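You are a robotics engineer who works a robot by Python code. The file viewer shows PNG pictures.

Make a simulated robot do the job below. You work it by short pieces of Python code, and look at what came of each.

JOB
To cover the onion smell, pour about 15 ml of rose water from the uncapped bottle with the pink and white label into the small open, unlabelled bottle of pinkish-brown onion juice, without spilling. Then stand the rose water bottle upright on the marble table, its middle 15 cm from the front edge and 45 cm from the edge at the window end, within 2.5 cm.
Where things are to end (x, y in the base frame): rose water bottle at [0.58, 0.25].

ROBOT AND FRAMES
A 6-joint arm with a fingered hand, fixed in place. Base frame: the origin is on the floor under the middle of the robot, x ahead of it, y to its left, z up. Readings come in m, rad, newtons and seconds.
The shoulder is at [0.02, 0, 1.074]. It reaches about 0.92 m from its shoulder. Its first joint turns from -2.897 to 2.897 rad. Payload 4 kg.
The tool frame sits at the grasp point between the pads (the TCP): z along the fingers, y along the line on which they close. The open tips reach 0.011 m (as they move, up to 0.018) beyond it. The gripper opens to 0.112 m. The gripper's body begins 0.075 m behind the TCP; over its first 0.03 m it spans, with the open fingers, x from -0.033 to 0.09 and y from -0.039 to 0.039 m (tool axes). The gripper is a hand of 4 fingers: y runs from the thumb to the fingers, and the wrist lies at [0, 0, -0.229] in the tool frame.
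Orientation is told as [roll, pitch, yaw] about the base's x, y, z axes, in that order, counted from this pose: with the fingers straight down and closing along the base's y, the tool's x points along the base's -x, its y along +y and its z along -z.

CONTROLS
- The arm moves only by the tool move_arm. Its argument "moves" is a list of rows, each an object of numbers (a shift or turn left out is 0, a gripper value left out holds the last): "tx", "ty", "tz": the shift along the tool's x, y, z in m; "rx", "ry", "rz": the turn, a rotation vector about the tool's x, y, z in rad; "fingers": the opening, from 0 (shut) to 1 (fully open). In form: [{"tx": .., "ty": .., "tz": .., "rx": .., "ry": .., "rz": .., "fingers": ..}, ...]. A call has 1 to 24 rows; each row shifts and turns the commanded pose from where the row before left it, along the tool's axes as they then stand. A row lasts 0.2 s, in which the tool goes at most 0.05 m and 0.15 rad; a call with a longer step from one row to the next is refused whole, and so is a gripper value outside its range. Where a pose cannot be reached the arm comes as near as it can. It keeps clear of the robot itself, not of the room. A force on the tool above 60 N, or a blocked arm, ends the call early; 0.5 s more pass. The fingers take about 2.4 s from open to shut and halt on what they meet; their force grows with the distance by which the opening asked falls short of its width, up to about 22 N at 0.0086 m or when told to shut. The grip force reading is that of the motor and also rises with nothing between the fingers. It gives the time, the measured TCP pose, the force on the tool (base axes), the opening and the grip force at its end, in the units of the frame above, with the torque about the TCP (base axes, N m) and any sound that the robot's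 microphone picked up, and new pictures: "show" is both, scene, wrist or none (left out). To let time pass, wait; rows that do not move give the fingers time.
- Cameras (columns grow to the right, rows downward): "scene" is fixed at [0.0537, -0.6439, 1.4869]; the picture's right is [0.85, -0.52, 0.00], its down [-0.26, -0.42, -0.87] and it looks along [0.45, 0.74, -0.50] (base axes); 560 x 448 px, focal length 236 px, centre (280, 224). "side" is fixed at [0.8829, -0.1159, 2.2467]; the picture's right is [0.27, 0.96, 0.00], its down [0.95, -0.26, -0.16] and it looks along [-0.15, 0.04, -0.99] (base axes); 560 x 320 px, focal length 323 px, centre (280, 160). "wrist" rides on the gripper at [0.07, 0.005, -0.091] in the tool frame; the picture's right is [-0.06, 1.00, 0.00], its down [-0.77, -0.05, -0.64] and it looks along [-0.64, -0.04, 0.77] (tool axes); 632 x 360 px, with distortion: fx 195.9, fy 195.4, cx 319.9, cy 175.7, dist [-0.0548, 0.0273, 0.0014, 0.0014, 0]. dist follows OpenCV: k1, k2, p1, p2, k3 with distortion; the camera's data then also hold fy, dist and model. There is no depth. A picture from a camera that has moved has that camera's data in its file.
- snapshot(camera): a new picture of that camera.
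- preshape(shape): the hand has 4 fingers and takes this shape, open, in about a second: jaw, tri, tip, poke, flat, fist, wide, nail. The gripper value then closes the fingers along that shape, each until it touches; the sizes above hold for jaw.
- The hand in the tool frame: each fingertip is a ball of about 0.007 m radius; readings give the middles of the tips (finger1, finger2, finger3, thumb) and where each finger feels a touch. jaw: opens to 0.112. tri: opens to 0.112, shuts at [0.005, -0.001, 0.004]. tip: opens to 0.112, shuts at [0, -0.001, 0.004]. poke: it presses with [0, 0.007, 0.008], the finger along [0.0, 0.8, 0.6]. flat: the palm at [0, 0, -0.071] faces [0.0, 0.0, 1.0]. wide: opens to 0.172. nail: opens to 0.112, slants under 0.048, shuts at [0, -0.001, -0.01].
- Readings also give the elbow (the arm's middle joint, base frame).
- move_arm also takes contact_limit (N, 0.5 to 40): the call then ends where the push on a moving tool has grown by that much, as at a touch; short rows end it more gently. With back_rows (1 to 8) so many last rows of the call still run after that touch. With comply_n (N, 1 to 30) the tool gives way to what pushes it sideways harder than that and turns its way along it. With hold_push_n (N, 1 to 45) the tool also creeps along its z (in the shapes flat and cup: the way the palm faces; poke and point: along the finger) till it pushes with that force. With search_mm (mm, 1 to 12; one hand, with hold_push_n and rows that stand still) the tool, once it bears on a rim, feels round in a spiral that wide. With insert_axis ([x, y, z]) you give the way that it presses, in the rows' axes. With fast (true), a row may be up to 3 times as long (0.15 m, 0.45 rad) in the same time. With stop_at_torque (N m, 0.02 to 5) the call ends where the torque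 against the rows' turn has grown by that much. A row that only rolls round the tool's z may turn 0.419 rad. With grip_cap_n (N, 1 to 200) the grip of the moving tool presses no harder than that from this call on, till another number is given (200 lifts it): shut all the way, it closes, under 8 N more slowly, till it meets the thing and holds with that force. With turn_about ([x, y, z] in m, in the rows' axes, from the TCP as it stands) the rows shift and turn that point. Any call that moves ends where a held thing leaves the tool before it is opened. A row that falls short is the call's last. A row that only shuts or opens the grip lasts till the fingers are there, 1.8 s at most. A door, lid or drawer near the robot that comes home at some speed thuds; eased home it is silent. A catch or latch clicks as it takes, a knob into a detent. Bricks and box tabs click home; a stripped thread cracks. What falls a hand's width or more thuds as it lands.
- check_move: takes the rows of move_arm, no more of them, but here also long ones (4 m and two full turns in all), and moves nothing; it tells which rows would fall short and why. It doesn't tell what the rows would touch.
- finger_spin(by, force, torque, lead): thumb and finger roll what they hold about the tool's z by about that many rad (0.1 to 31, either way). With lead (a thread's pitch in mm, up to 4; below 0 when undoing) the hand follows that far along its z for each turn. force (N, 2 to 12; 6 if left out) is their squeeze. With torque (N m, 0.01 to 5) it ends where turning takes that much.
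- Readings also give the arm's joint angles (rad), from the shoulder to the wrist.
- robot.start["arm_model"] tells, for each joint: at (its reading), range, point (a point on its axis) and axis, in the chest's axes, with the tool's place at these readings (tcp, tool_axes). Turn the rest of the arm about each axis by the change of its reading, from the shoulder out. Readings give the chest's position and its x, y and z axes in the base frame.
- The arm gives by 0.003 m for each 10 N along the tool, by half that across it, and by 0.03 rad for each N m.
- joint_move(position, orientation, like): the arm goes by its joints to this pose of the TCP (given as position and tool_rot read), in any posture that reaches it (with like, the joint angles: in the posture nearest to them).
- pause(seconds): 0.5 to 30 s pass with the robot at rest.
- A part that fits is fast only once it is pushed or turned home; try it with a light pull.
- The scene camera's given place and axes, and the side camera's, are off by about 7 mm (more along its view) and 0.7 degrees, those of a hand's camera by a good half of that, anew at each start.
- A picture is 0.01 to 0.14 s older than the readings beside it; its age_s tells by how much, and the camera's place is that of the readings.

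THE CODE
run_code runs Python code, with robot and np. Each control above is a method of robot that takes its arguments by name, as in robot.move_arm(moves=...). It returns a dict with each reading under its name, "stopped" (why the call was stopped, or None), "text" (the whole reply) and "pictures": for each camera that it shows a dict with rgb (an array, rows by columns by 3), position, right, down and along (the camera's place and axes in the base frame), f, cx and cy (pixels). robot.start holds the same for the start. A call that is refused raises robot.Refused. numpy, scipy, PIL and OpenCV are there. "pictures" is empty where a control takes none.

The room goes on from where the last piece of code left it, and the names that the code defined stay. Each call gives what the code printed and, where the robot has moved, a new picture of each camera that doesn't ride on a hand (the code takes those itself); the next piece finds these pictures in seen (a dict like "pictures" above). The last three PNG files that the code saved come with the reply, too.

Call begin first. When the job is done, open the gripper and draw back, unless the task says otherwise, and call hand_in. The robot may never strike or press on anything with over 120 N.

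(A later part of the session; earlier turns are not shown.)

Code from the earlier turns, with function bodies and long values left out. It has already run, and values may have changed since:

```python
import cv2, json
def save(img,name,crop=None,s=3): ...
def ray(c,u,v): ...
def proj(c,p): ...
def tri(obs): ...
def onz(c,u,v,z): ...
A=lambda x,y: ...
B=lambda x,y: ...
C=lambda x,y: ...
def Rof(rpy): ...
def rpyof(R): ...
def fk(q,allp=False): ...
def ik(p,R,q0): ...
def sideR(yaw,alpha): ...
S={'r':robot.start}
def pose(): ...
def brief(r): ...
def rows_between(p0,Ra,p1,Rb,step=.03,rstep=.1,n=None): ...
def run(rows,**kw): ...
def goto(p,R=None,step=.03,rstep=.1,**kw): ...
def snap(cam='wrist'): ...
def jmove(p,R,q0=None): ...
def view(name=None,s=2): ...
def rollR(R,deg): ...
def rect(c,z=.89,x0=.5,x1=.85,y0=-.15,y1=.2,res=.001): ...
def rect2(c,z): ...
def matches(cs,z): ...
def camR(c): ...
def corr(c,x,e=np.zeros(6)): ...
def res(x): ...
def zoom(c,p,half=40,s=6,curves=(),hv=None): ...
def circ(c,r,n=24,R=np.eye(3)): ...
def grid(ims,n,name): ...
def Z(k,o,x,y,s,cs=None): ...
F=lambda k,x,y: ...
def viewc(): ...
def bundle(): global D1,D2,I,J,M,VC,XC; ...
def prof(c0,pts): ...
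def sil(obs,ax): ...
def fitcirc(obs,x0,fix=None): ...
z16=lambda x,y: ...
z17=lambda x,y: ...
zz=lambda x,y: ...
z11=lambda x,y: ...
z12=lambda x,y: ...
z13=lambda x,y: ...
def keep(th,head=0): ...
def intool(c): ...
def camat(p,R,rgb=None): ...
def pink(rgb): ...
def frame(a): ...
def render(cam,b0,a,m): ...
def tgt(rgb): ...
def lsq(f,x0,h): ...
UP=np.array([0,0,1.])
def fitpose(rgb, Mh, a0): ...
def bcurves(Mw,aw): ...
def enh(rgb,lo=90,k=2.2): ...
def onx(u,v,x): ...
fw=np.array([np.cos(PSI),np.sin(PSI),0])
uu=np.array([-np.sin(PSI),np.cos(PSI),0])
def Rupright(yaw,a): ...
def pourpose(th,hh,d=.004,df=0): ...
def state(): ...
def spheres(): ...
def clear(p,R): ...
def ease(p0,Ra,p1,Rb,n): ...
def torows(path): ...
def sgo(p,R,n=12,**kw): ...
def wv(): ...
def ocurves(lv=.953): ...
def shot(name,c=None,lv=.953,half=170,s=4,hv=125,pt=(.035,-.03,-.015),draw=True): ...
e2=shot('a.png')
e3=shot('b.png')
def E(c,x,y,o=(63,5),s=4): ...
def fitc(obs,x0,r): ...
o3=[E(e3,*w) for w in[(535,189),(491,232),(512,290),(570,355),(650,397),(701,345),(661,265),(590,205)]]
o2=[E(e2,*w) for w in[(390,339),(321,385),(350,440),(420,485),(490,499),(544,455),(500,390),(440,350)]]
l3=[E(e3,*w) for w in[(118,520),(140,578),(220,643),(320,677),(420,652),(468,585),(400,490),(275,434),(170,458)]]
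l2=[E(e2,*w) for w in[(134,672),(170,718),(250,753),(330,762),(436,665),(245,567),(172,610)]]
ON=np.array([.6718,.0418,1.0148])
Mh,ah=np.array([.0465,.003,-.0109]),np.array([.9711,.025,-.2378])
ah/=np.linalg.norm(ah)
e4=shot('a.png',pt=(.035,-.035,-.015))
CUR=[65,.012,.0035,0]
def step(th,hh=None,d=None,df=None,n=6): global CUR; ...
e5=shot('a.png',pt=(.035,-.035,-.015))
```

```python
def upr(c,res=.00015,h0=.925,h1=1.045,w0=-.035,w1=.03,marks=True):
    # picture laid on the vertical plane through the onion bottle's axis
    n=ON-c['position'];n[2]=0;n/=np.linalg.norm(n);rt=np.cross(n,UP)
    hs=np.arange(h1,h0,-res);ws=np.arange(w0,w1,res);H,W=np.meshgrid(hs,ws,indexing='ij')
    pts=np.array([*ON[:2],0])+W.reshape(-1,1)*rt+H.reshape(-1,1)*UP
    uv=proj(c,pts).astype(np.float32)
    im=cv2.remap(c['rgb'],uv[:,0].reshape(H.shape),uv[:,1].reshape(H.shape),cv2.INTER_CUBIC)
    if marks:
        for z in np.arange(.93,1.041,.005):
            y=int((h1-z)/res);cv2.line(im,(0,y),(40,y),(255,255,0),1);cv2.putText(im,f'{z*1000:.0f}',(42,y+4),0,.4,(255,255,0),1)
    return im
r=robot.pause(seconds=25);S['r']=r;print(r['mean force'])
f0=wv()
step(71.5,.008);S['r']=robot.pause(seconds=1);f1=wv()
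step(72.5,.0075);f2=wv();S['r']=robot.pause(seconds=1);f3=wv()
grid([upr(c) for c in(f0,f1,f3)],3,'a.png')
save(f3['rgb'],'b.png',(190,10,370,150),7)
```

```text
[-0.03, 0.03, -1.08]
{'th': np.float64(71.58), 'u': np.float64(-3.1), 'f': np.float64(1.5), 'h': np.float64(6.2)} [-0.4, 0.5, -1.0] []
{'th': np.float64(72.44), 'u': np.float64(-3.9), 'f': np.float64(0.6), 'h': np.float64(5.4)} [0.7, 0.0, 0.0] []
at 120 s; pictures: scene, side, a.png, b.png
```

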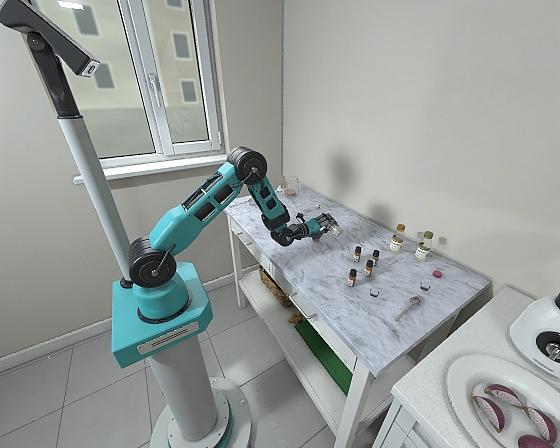

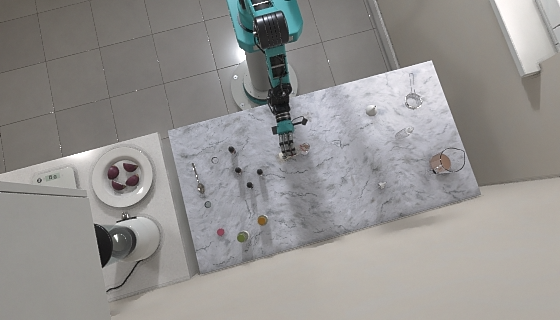

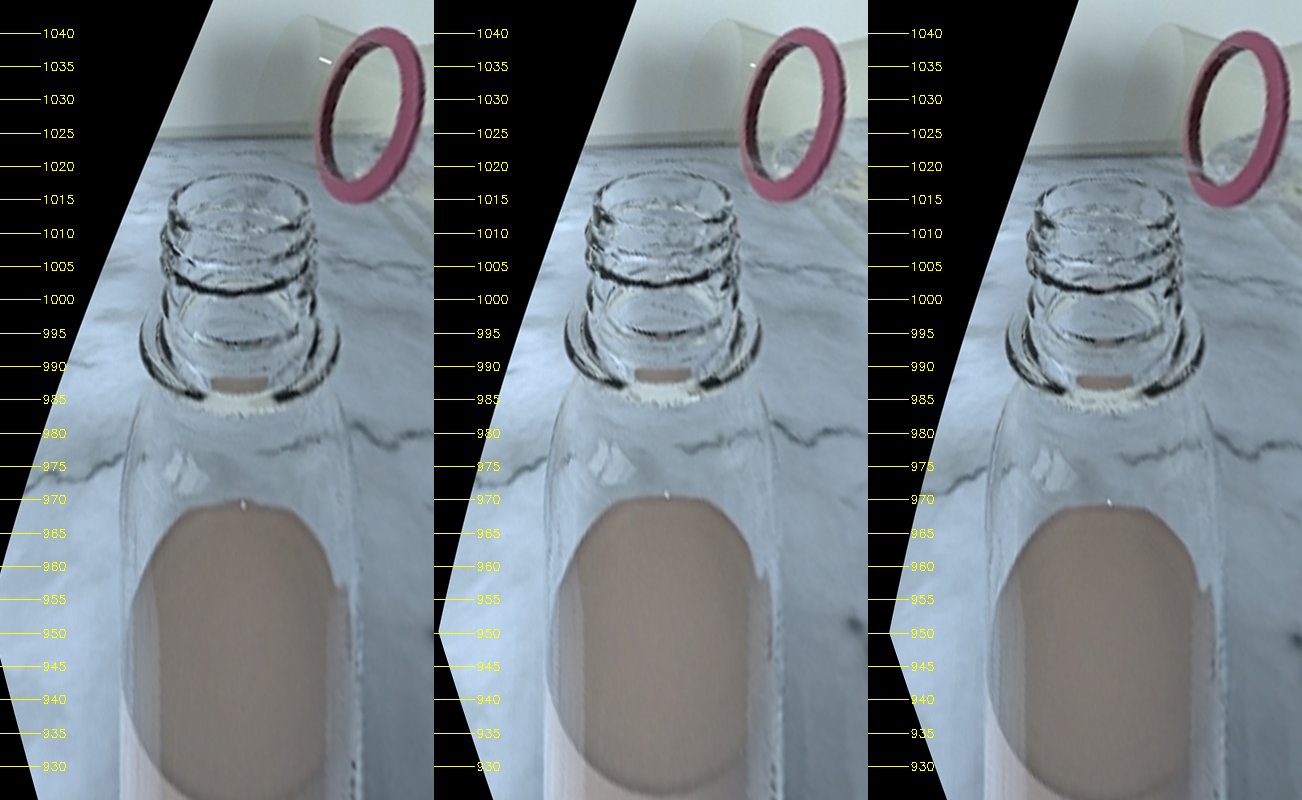

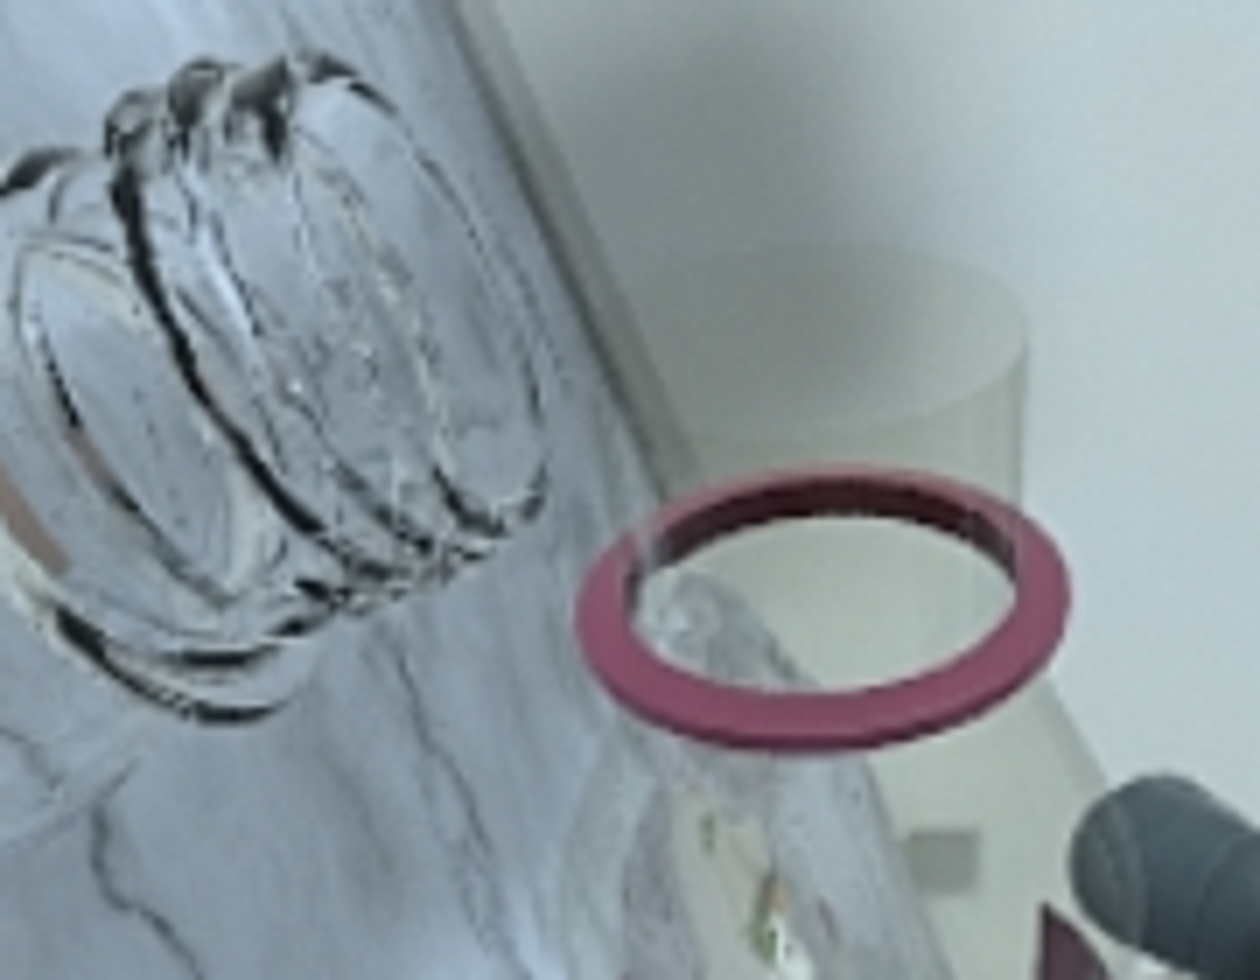

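```python
step(73.7,.008,n=3);f1=wv();S['r']=robot.pause(seconds=1);f2=wv()
step(74.7,.008,n=3);f3=wv();S['r']=robot.pause(seconds=1.5);f4=wv()
grid([upr(c,w0=-.025) for c in(f1,f2,f3,f4)],4,'a.png')
save(f4['rgb'],'b.png',(190,10,370,150),7)
```

```text
{'th': np.float64(73.57), 'u': np.float64(-4.2), 'f': np.float64(1.0), 'h': np.float64(5.9)} [-0.2, -0.1, -1.9] []
{'th': np.float64(74.56), 'u': np.float64(-3.8), 'f': np.float64(0.7), 'h': np.float64(7.8)} [-0.2, -0.2, -1.0] []
at 124 s; pictures: scene, side, a.png, b.png
```

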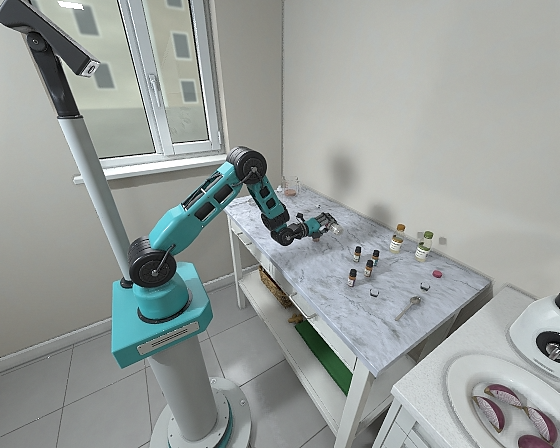

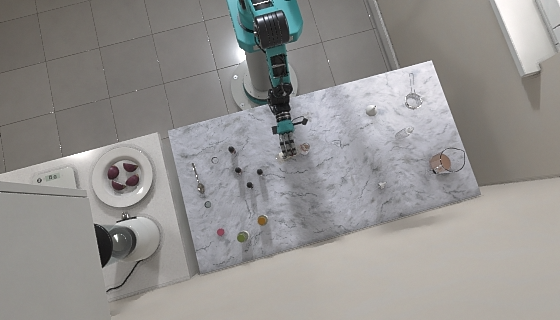

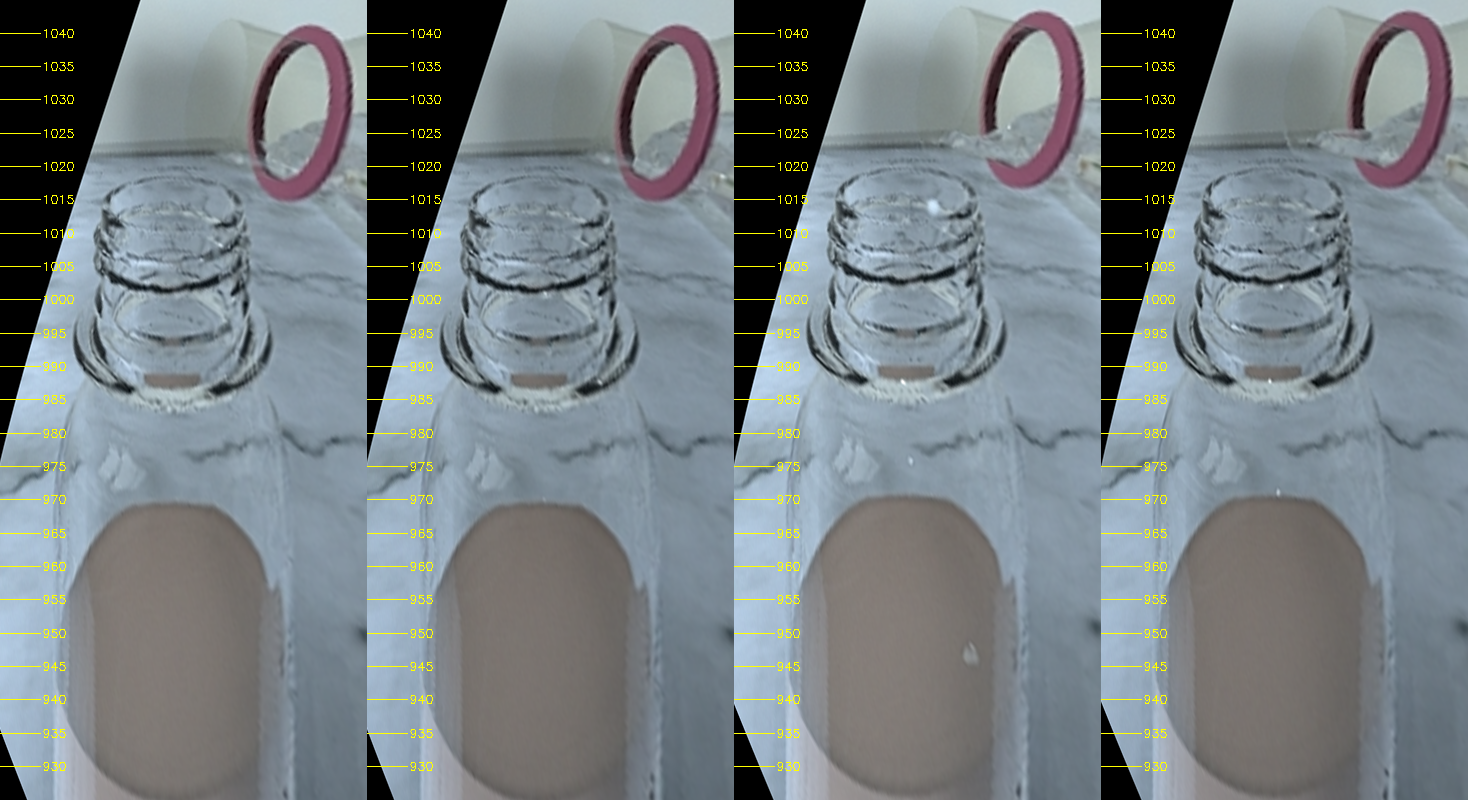

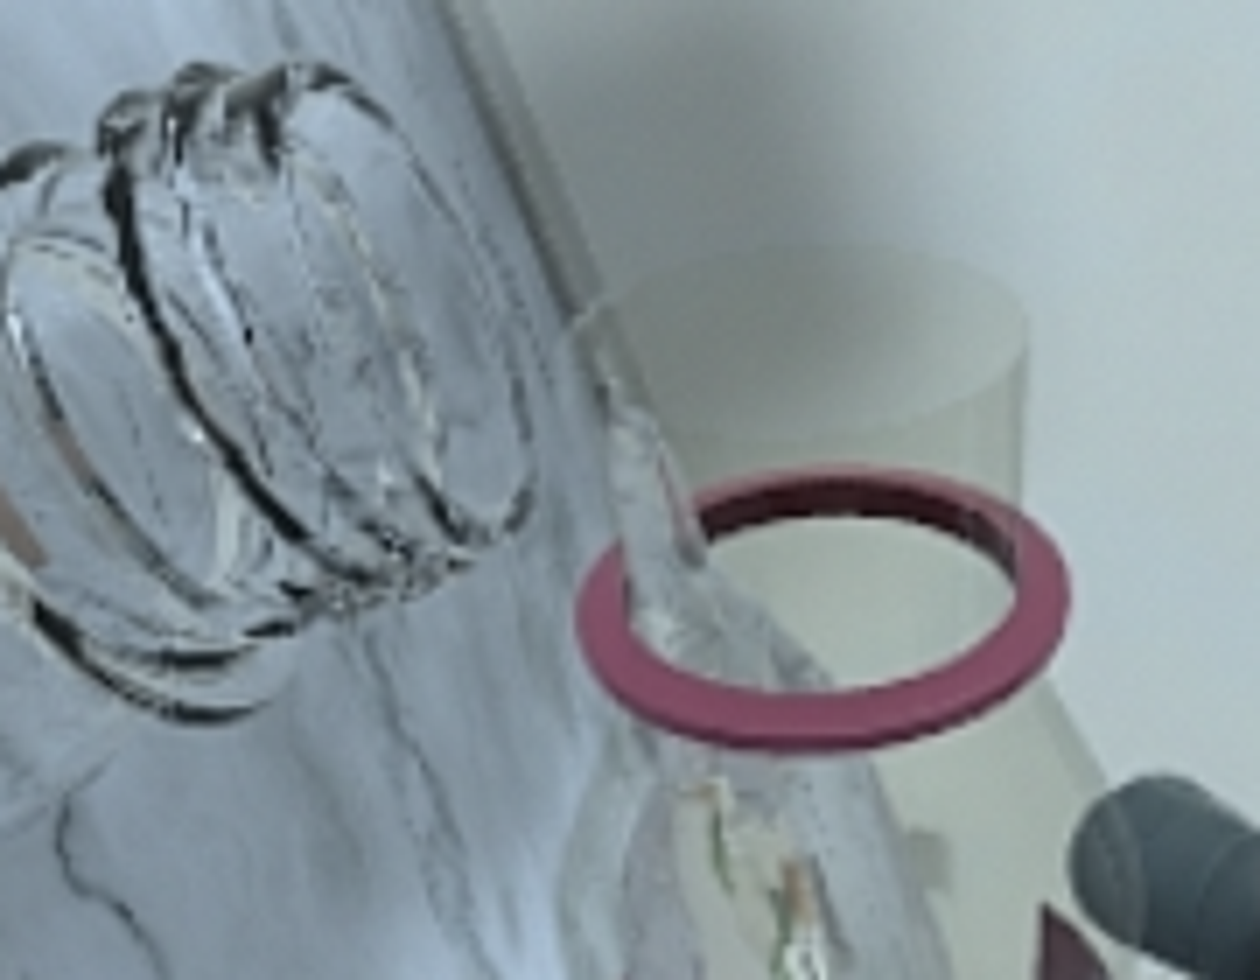

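```python
step(75.7,.0075,n=3);fs=[wv(),wv()];S['r']=robot.pause(seconds=1);fs.append(wv());S['r']=robot.pause(seconds=2);fs.append(wv())
grid([upr(c,w0=-.025) for c in fs],4,'a.png')
save(fs[1]['rgb'],'b.png',(190,10,370,150),7);save(fs[3]['rgb'],'c.png',None,2);print(S['r']['text'])
```

```text
{'th': np.float64(75.81), 'u': np.float64(-3.0), 'f': np.float64(2.3), 'h': np.float64(6.0)} [-0.4, -0.1, -0.9] []
time: 129.2
position: [0.6849, -0.0226, 1.0145]
tool_rot: [1.506, 0.215, -1.643]
wrist_force: [0.0, -0.5, -1.0]
mean force: [0.23, 0.1, -1.01]
ft_torque: [0.01, 0.01, -0.01]
grip_width: 0.0351
grip_force: 12.2
shape: jaw
fingertips: [[0.0194, 0.0249, 0.0044], [-0.0007, 0.0248, 0.0051], [-0.0185, 0.0249, 0.0045], [-0.0001, -0.0243, 0.0033]]
touch: [[0.0185, 0.0184, 0.0031], [0.0002, 0.0211, 0.0028], [-0.0194, 0.0199, 0.0053], [-0.0002, -0.0201, 0.0013]]
joint angles: [-0.009, 0.84, 0.0, 2.009, 0.188, -1.208, 0.396]
elbow: [0.335, 0.0005, 1.3068]
chest position: [0.0004, -0.0005, 1.0741]
chest axes: [[1.0, 0.0, 0.0], [0.0, 1.0, 0.0], [0.0, 0.0, 1.0]]
at 129 s; pictures: scene, side, a.png, b.png, c.png
```

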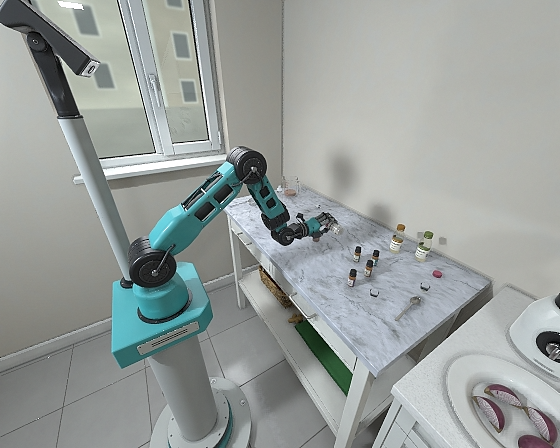

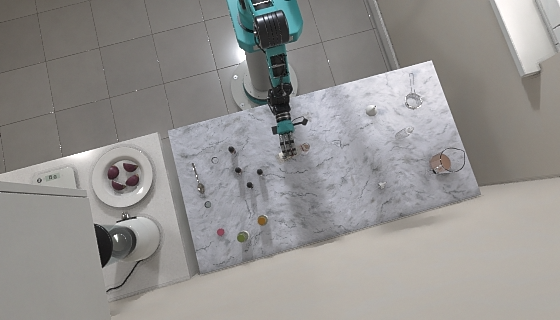

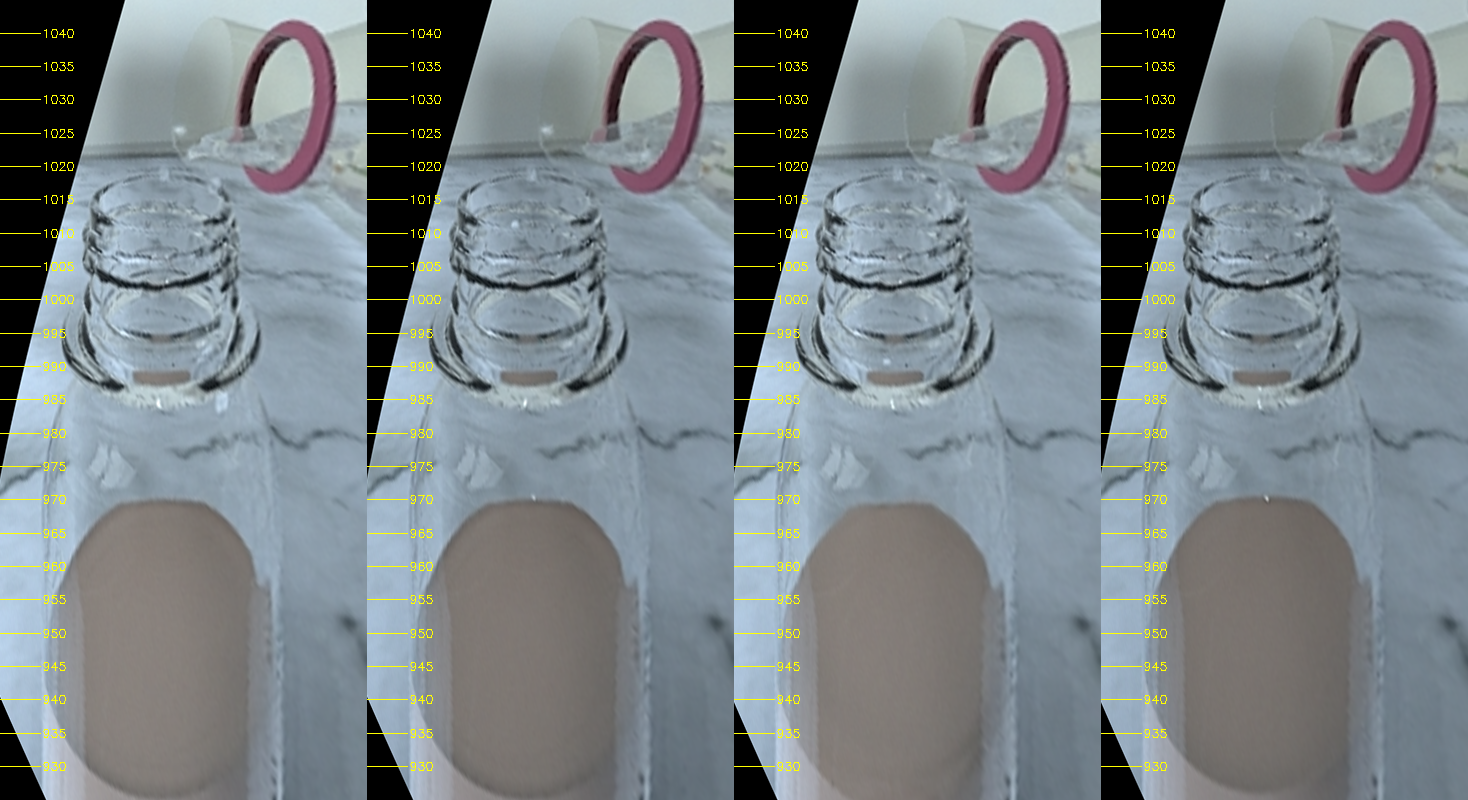

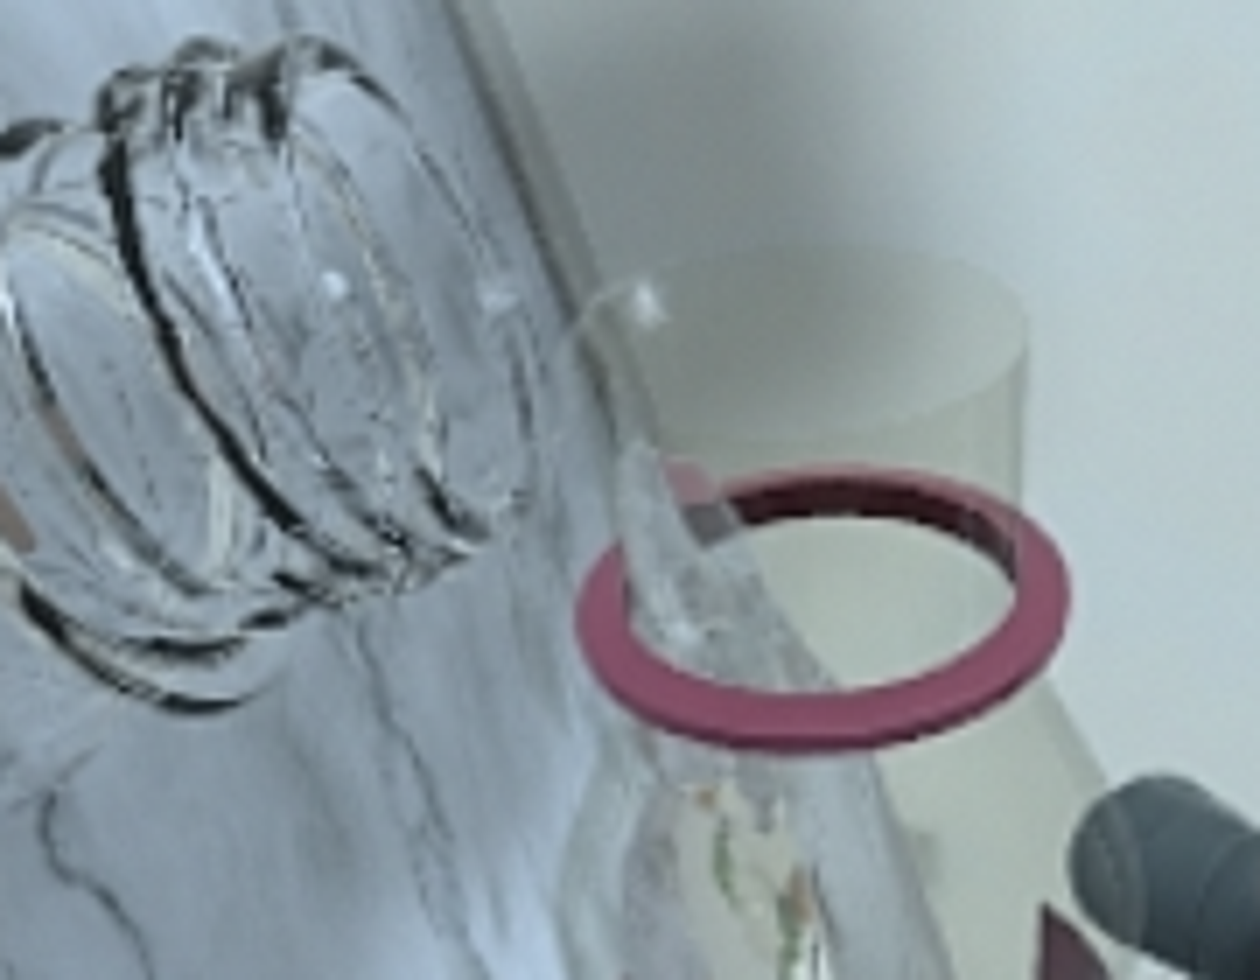

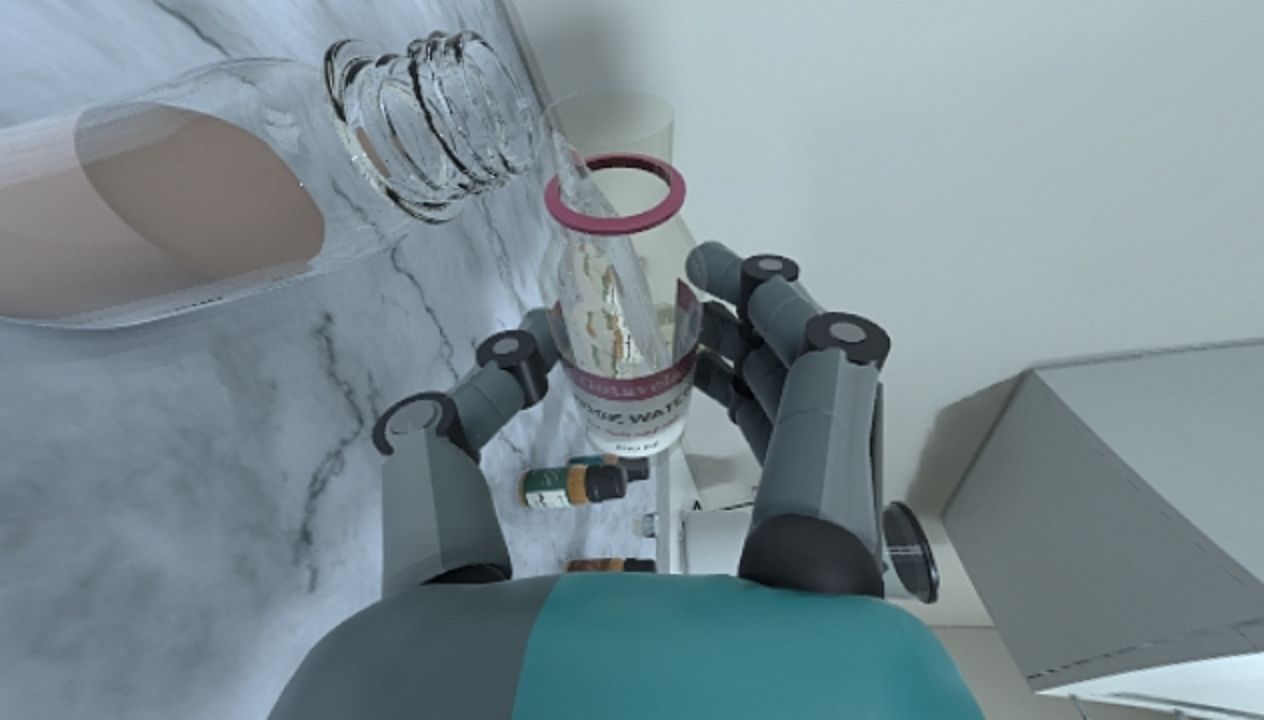

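```python
step(75.7,.0088,.0005,-.001,n=4);fs=[wv()]
step(76.8,n=3);fs+=[wv(),wv()];S['r']=robot.pause(seconds=1);fs.append(wv());S['r']=robot.pause(seconds=2);fs.append(wv())
grid([upr(c,w0=-.022,w1=.026) for c in fs],5,'a.png')
save(fs[2]['rgb'],'b.png',(190,10,370,150),7);save(fs[-1]['rgb'],'c.png',None,2)
```

```text
{'th': np.float64(75.73), 'u': np.float64(-1.7), 'f': np.float64(1.4), 'h': np.float64(9.0)} [0.1, 0.3, -1.0] []
{'th': np.float64(76.57), 'u': np.float64(-1.7), 'f': np.float64(-0.1), 'h': np.float64(6.1)} [-0.7, 0.7, -0.9] []
at 135 s; pictures: scene, side, a.png, b.png, c.png
```

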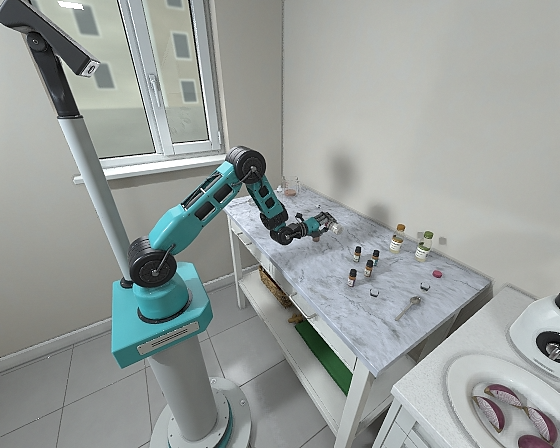

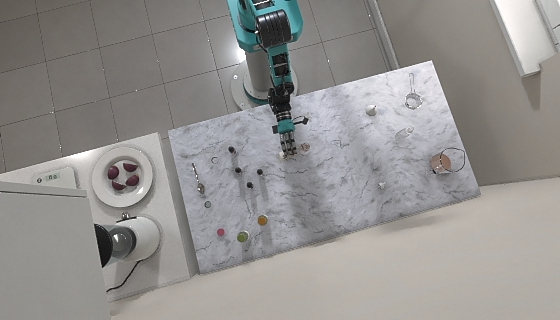

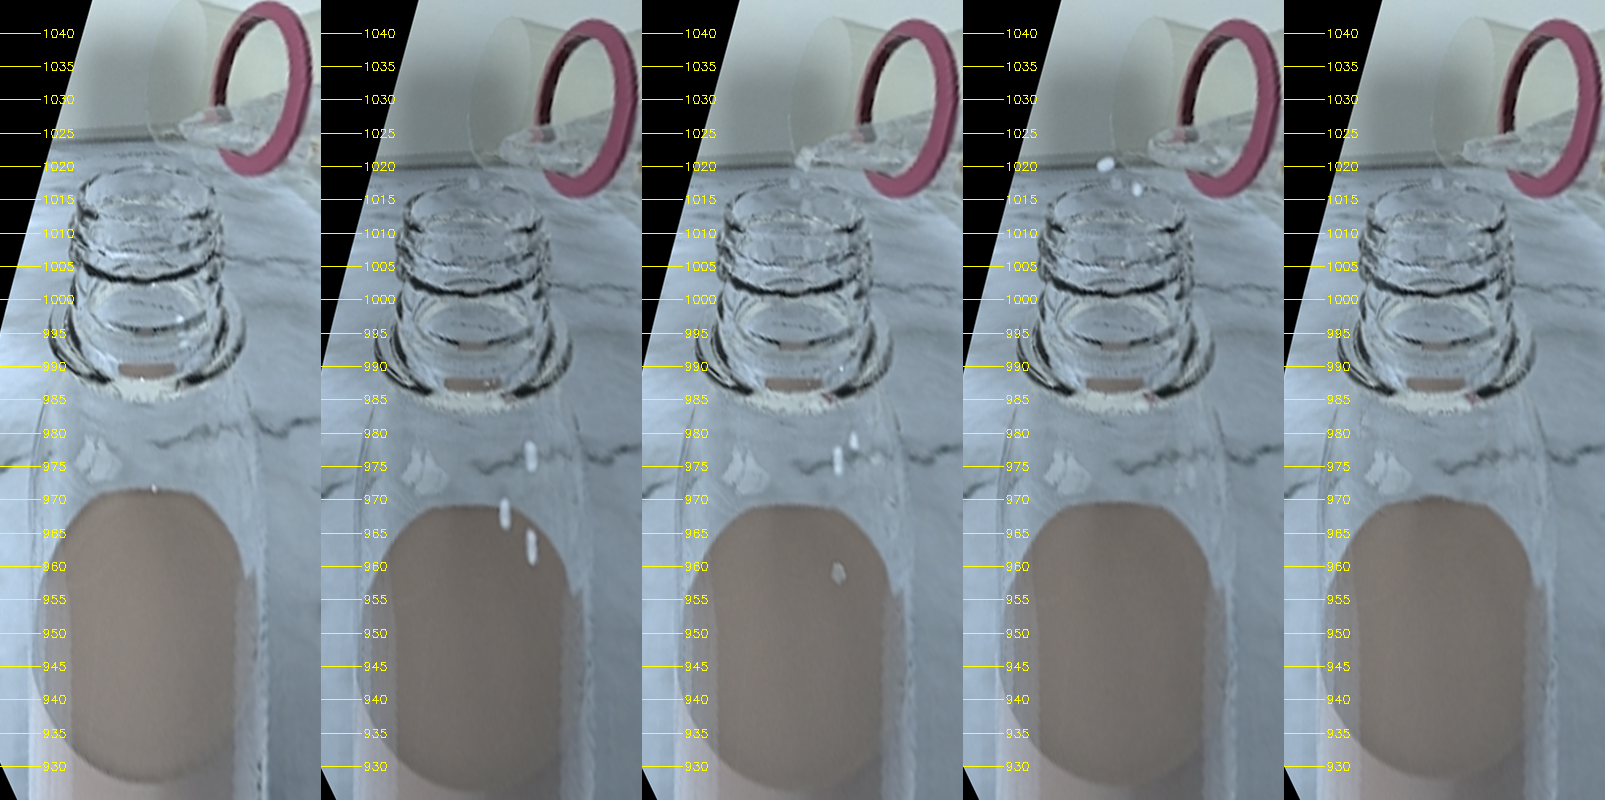

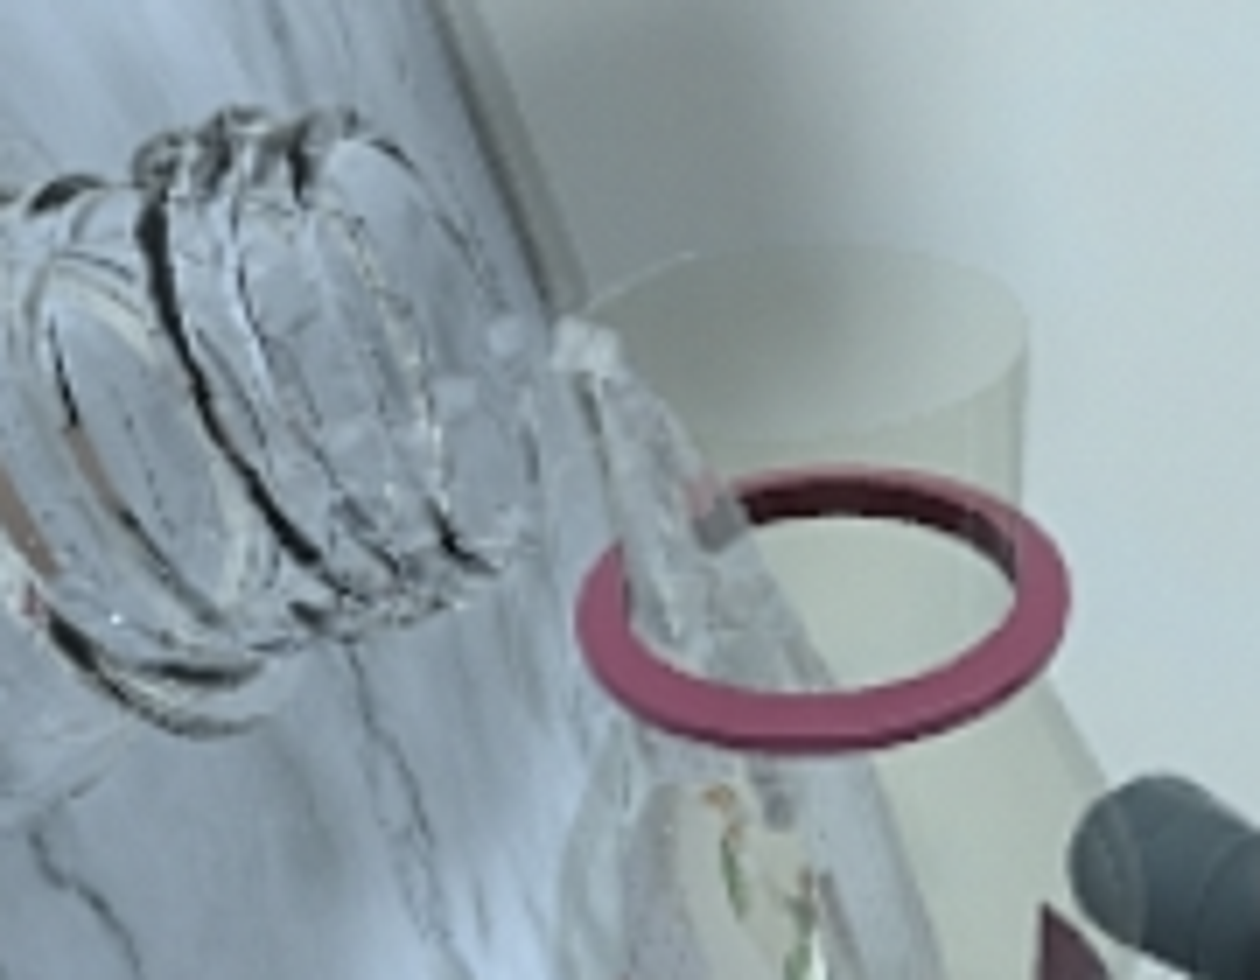

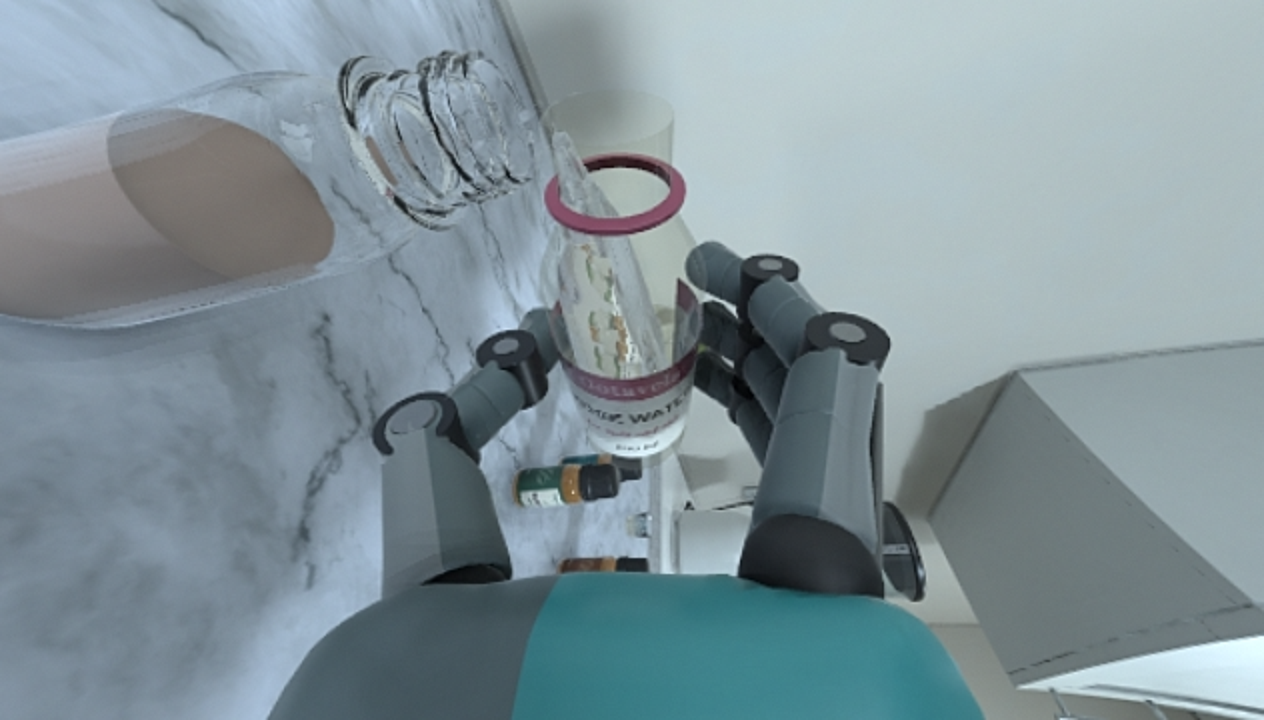

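```python
def lvl(c,near,far,r=.0165):
    D=np.hypot(*(ON-c['position'])[:2]);Hc=c['position'][2]
    return round((Hc-(Hc-near/1e3)*(D-r)/D)*1e3,1),round((Hc-(Hc-far/1e3)*(D+r)/D)*1e3,1)
print('base',lvl(f0,925.0,969.6),'now',lvl(fs[-1],928.2,970.3))
step(77.6,.0095,-.0015,-.001,n=4);gs=[wv(),wv()];S['r']=robot.pause(seconds=1);gs.append(wv());S['r']=robot.pause(seconds=3);gs.append(wv())
grid([upr(c,w0=-.022,w1=.026,h0=.92) for c in [f0]+gs],5,'a.png')
save(gs[1]['rgb'],'b.png',(190,10,370,150),7);save(gs[-1]['rgb'],'c.png',None,2)
```

```text
base (np.float64(952.7), np.float64(951.9)) now (np.float64(953.5), np.float64(954.2))
{'th': np.float64(77.75), 'u': np.float64(2.1), 'f': np.float64(1.3), 'h': np.float64(7.2)} [-0.6, -1.2, -1.6] []
at 141 s; pictures: scene, side, a.png, b.png, c.png
```

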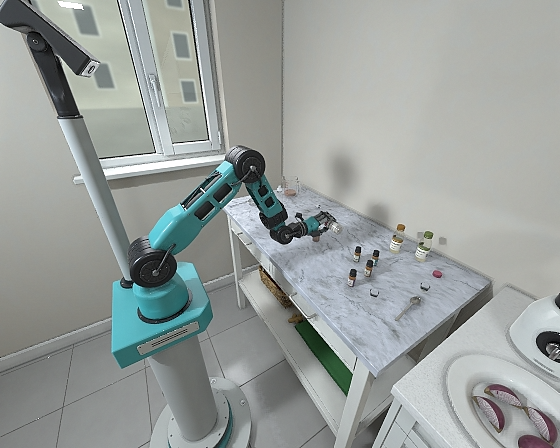

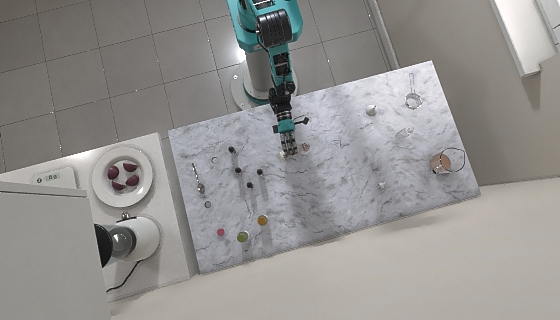

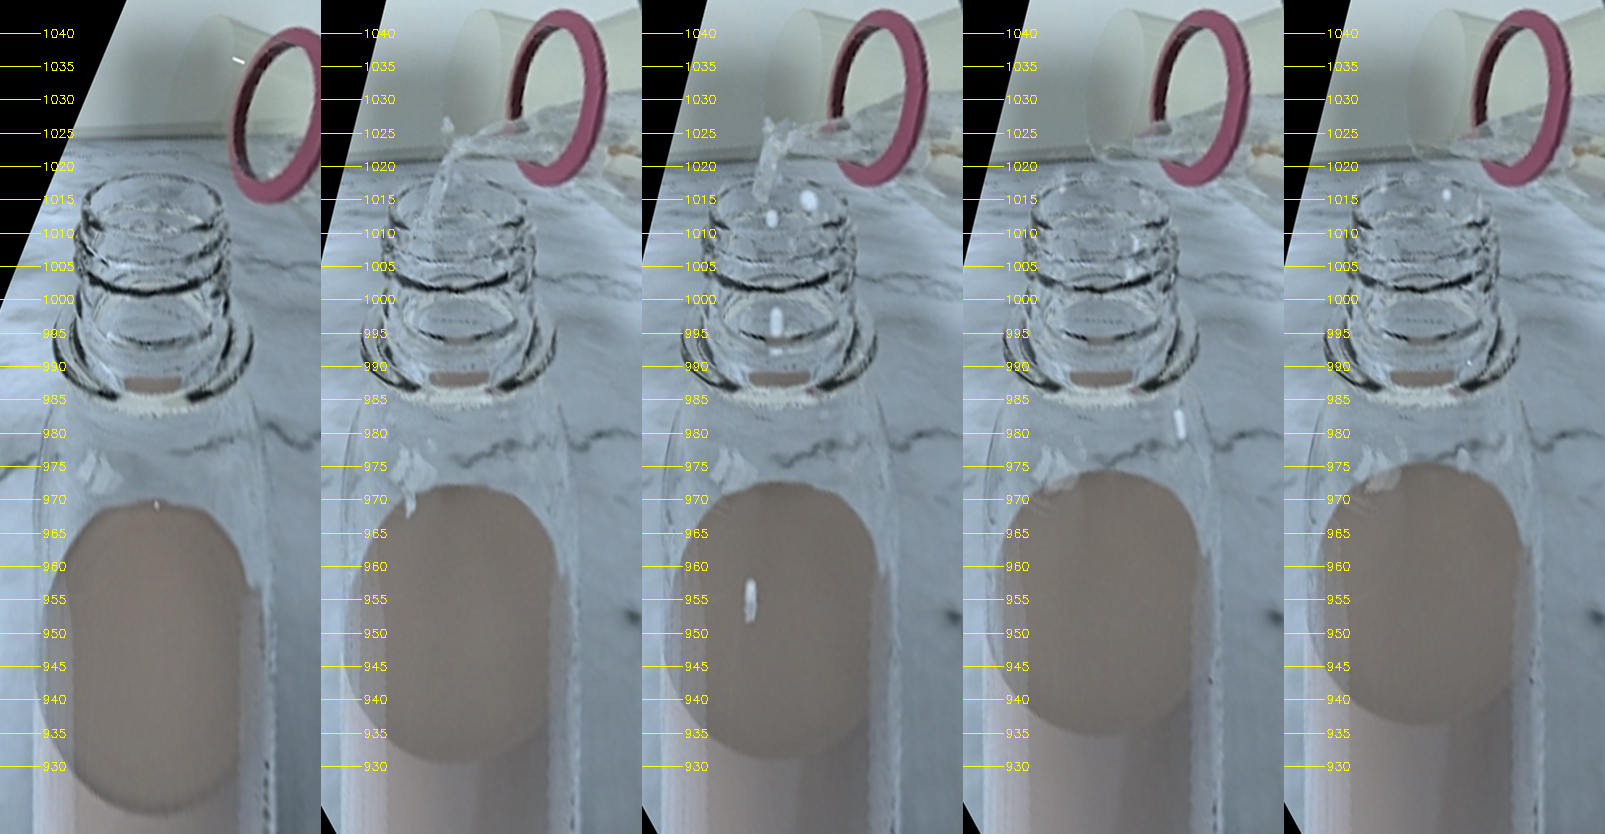

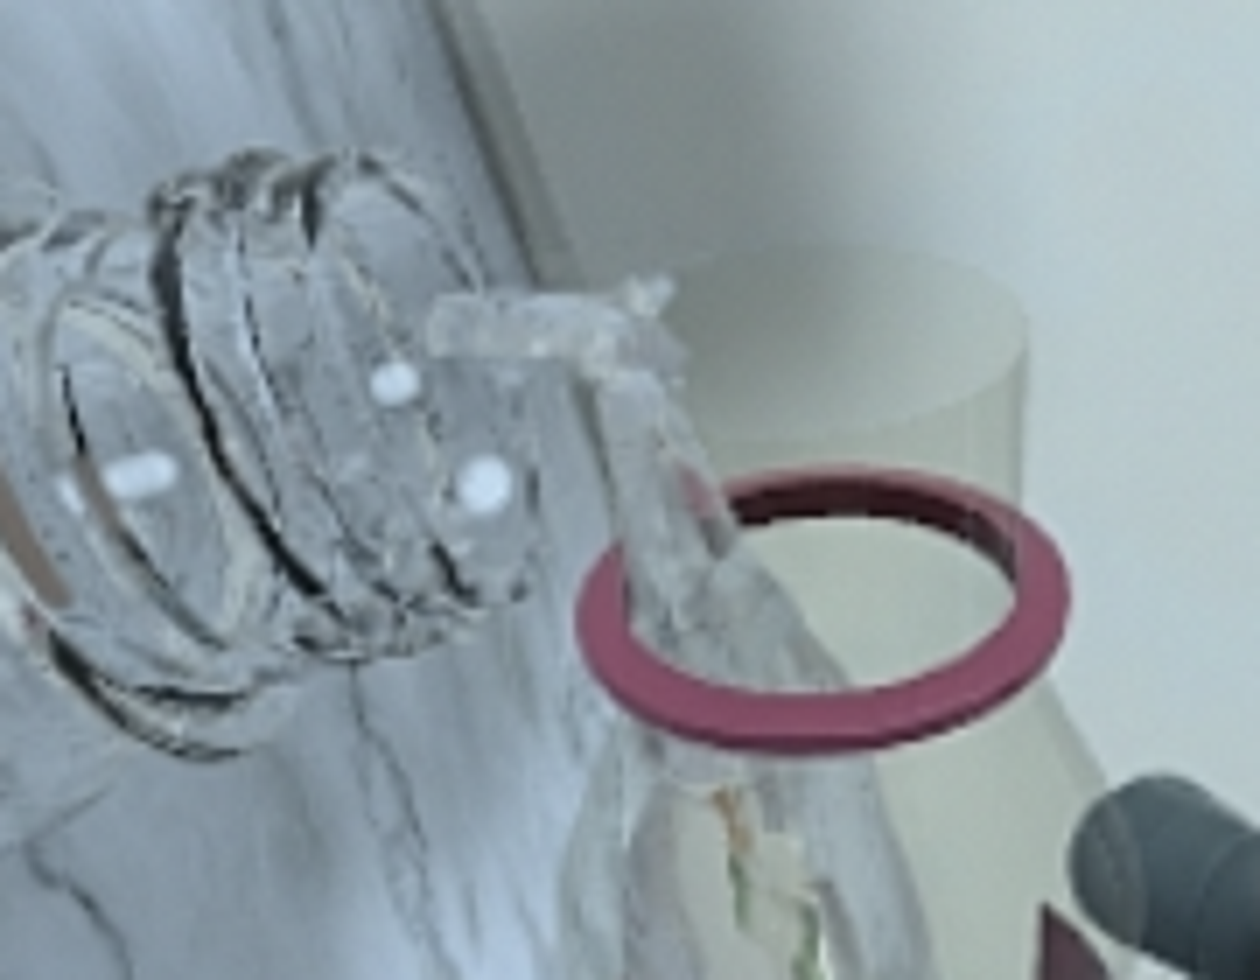

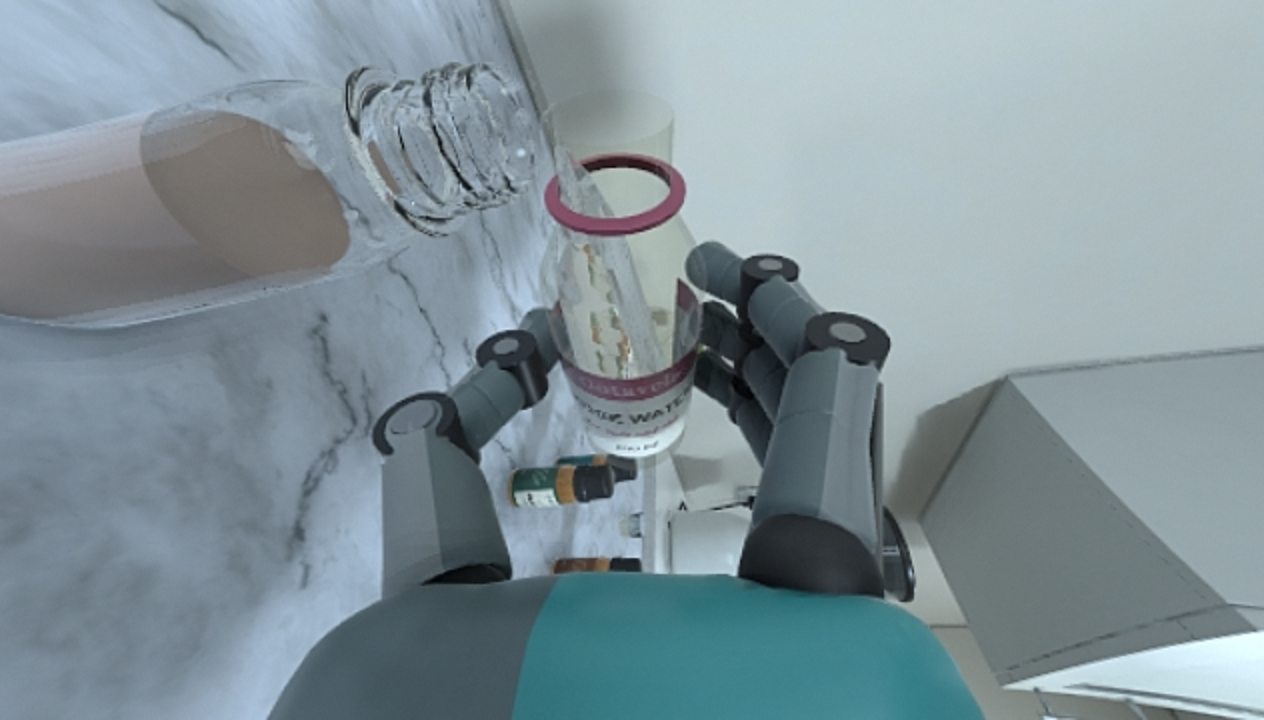

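```python
print('base',lvl(f0,922.5,969.6),'now',lvl(gs[-1],936.2,975.5))
step(78.5,.0095,-.0007,-.001,n=5);hs=[wv(),wv()];S['r']=robot.pause(seconds=1);hs.append(wv());S['r']=robot.pause(seconds=3);hs.append(wv())
grid([upr(c,w0=-.022,w1=.026,h0=.92) for c in [f0]+hs],5,'a.png')
save(hs[-1]['rgb'],'c.png',None,2)
```

```text
base (np.float64(950.7), np.float64(951.9)) now (np.float64(960.0), np.float64(960.3))
{'th': np.float64(78.4), 'u': np.float64(-0.2), 'f': np.float64(0.3), 'h': np.float64(8.4)} [0.1, 0.2, -1.4] []
at 150 s; pictures: scene, side, a.png, c.png
```

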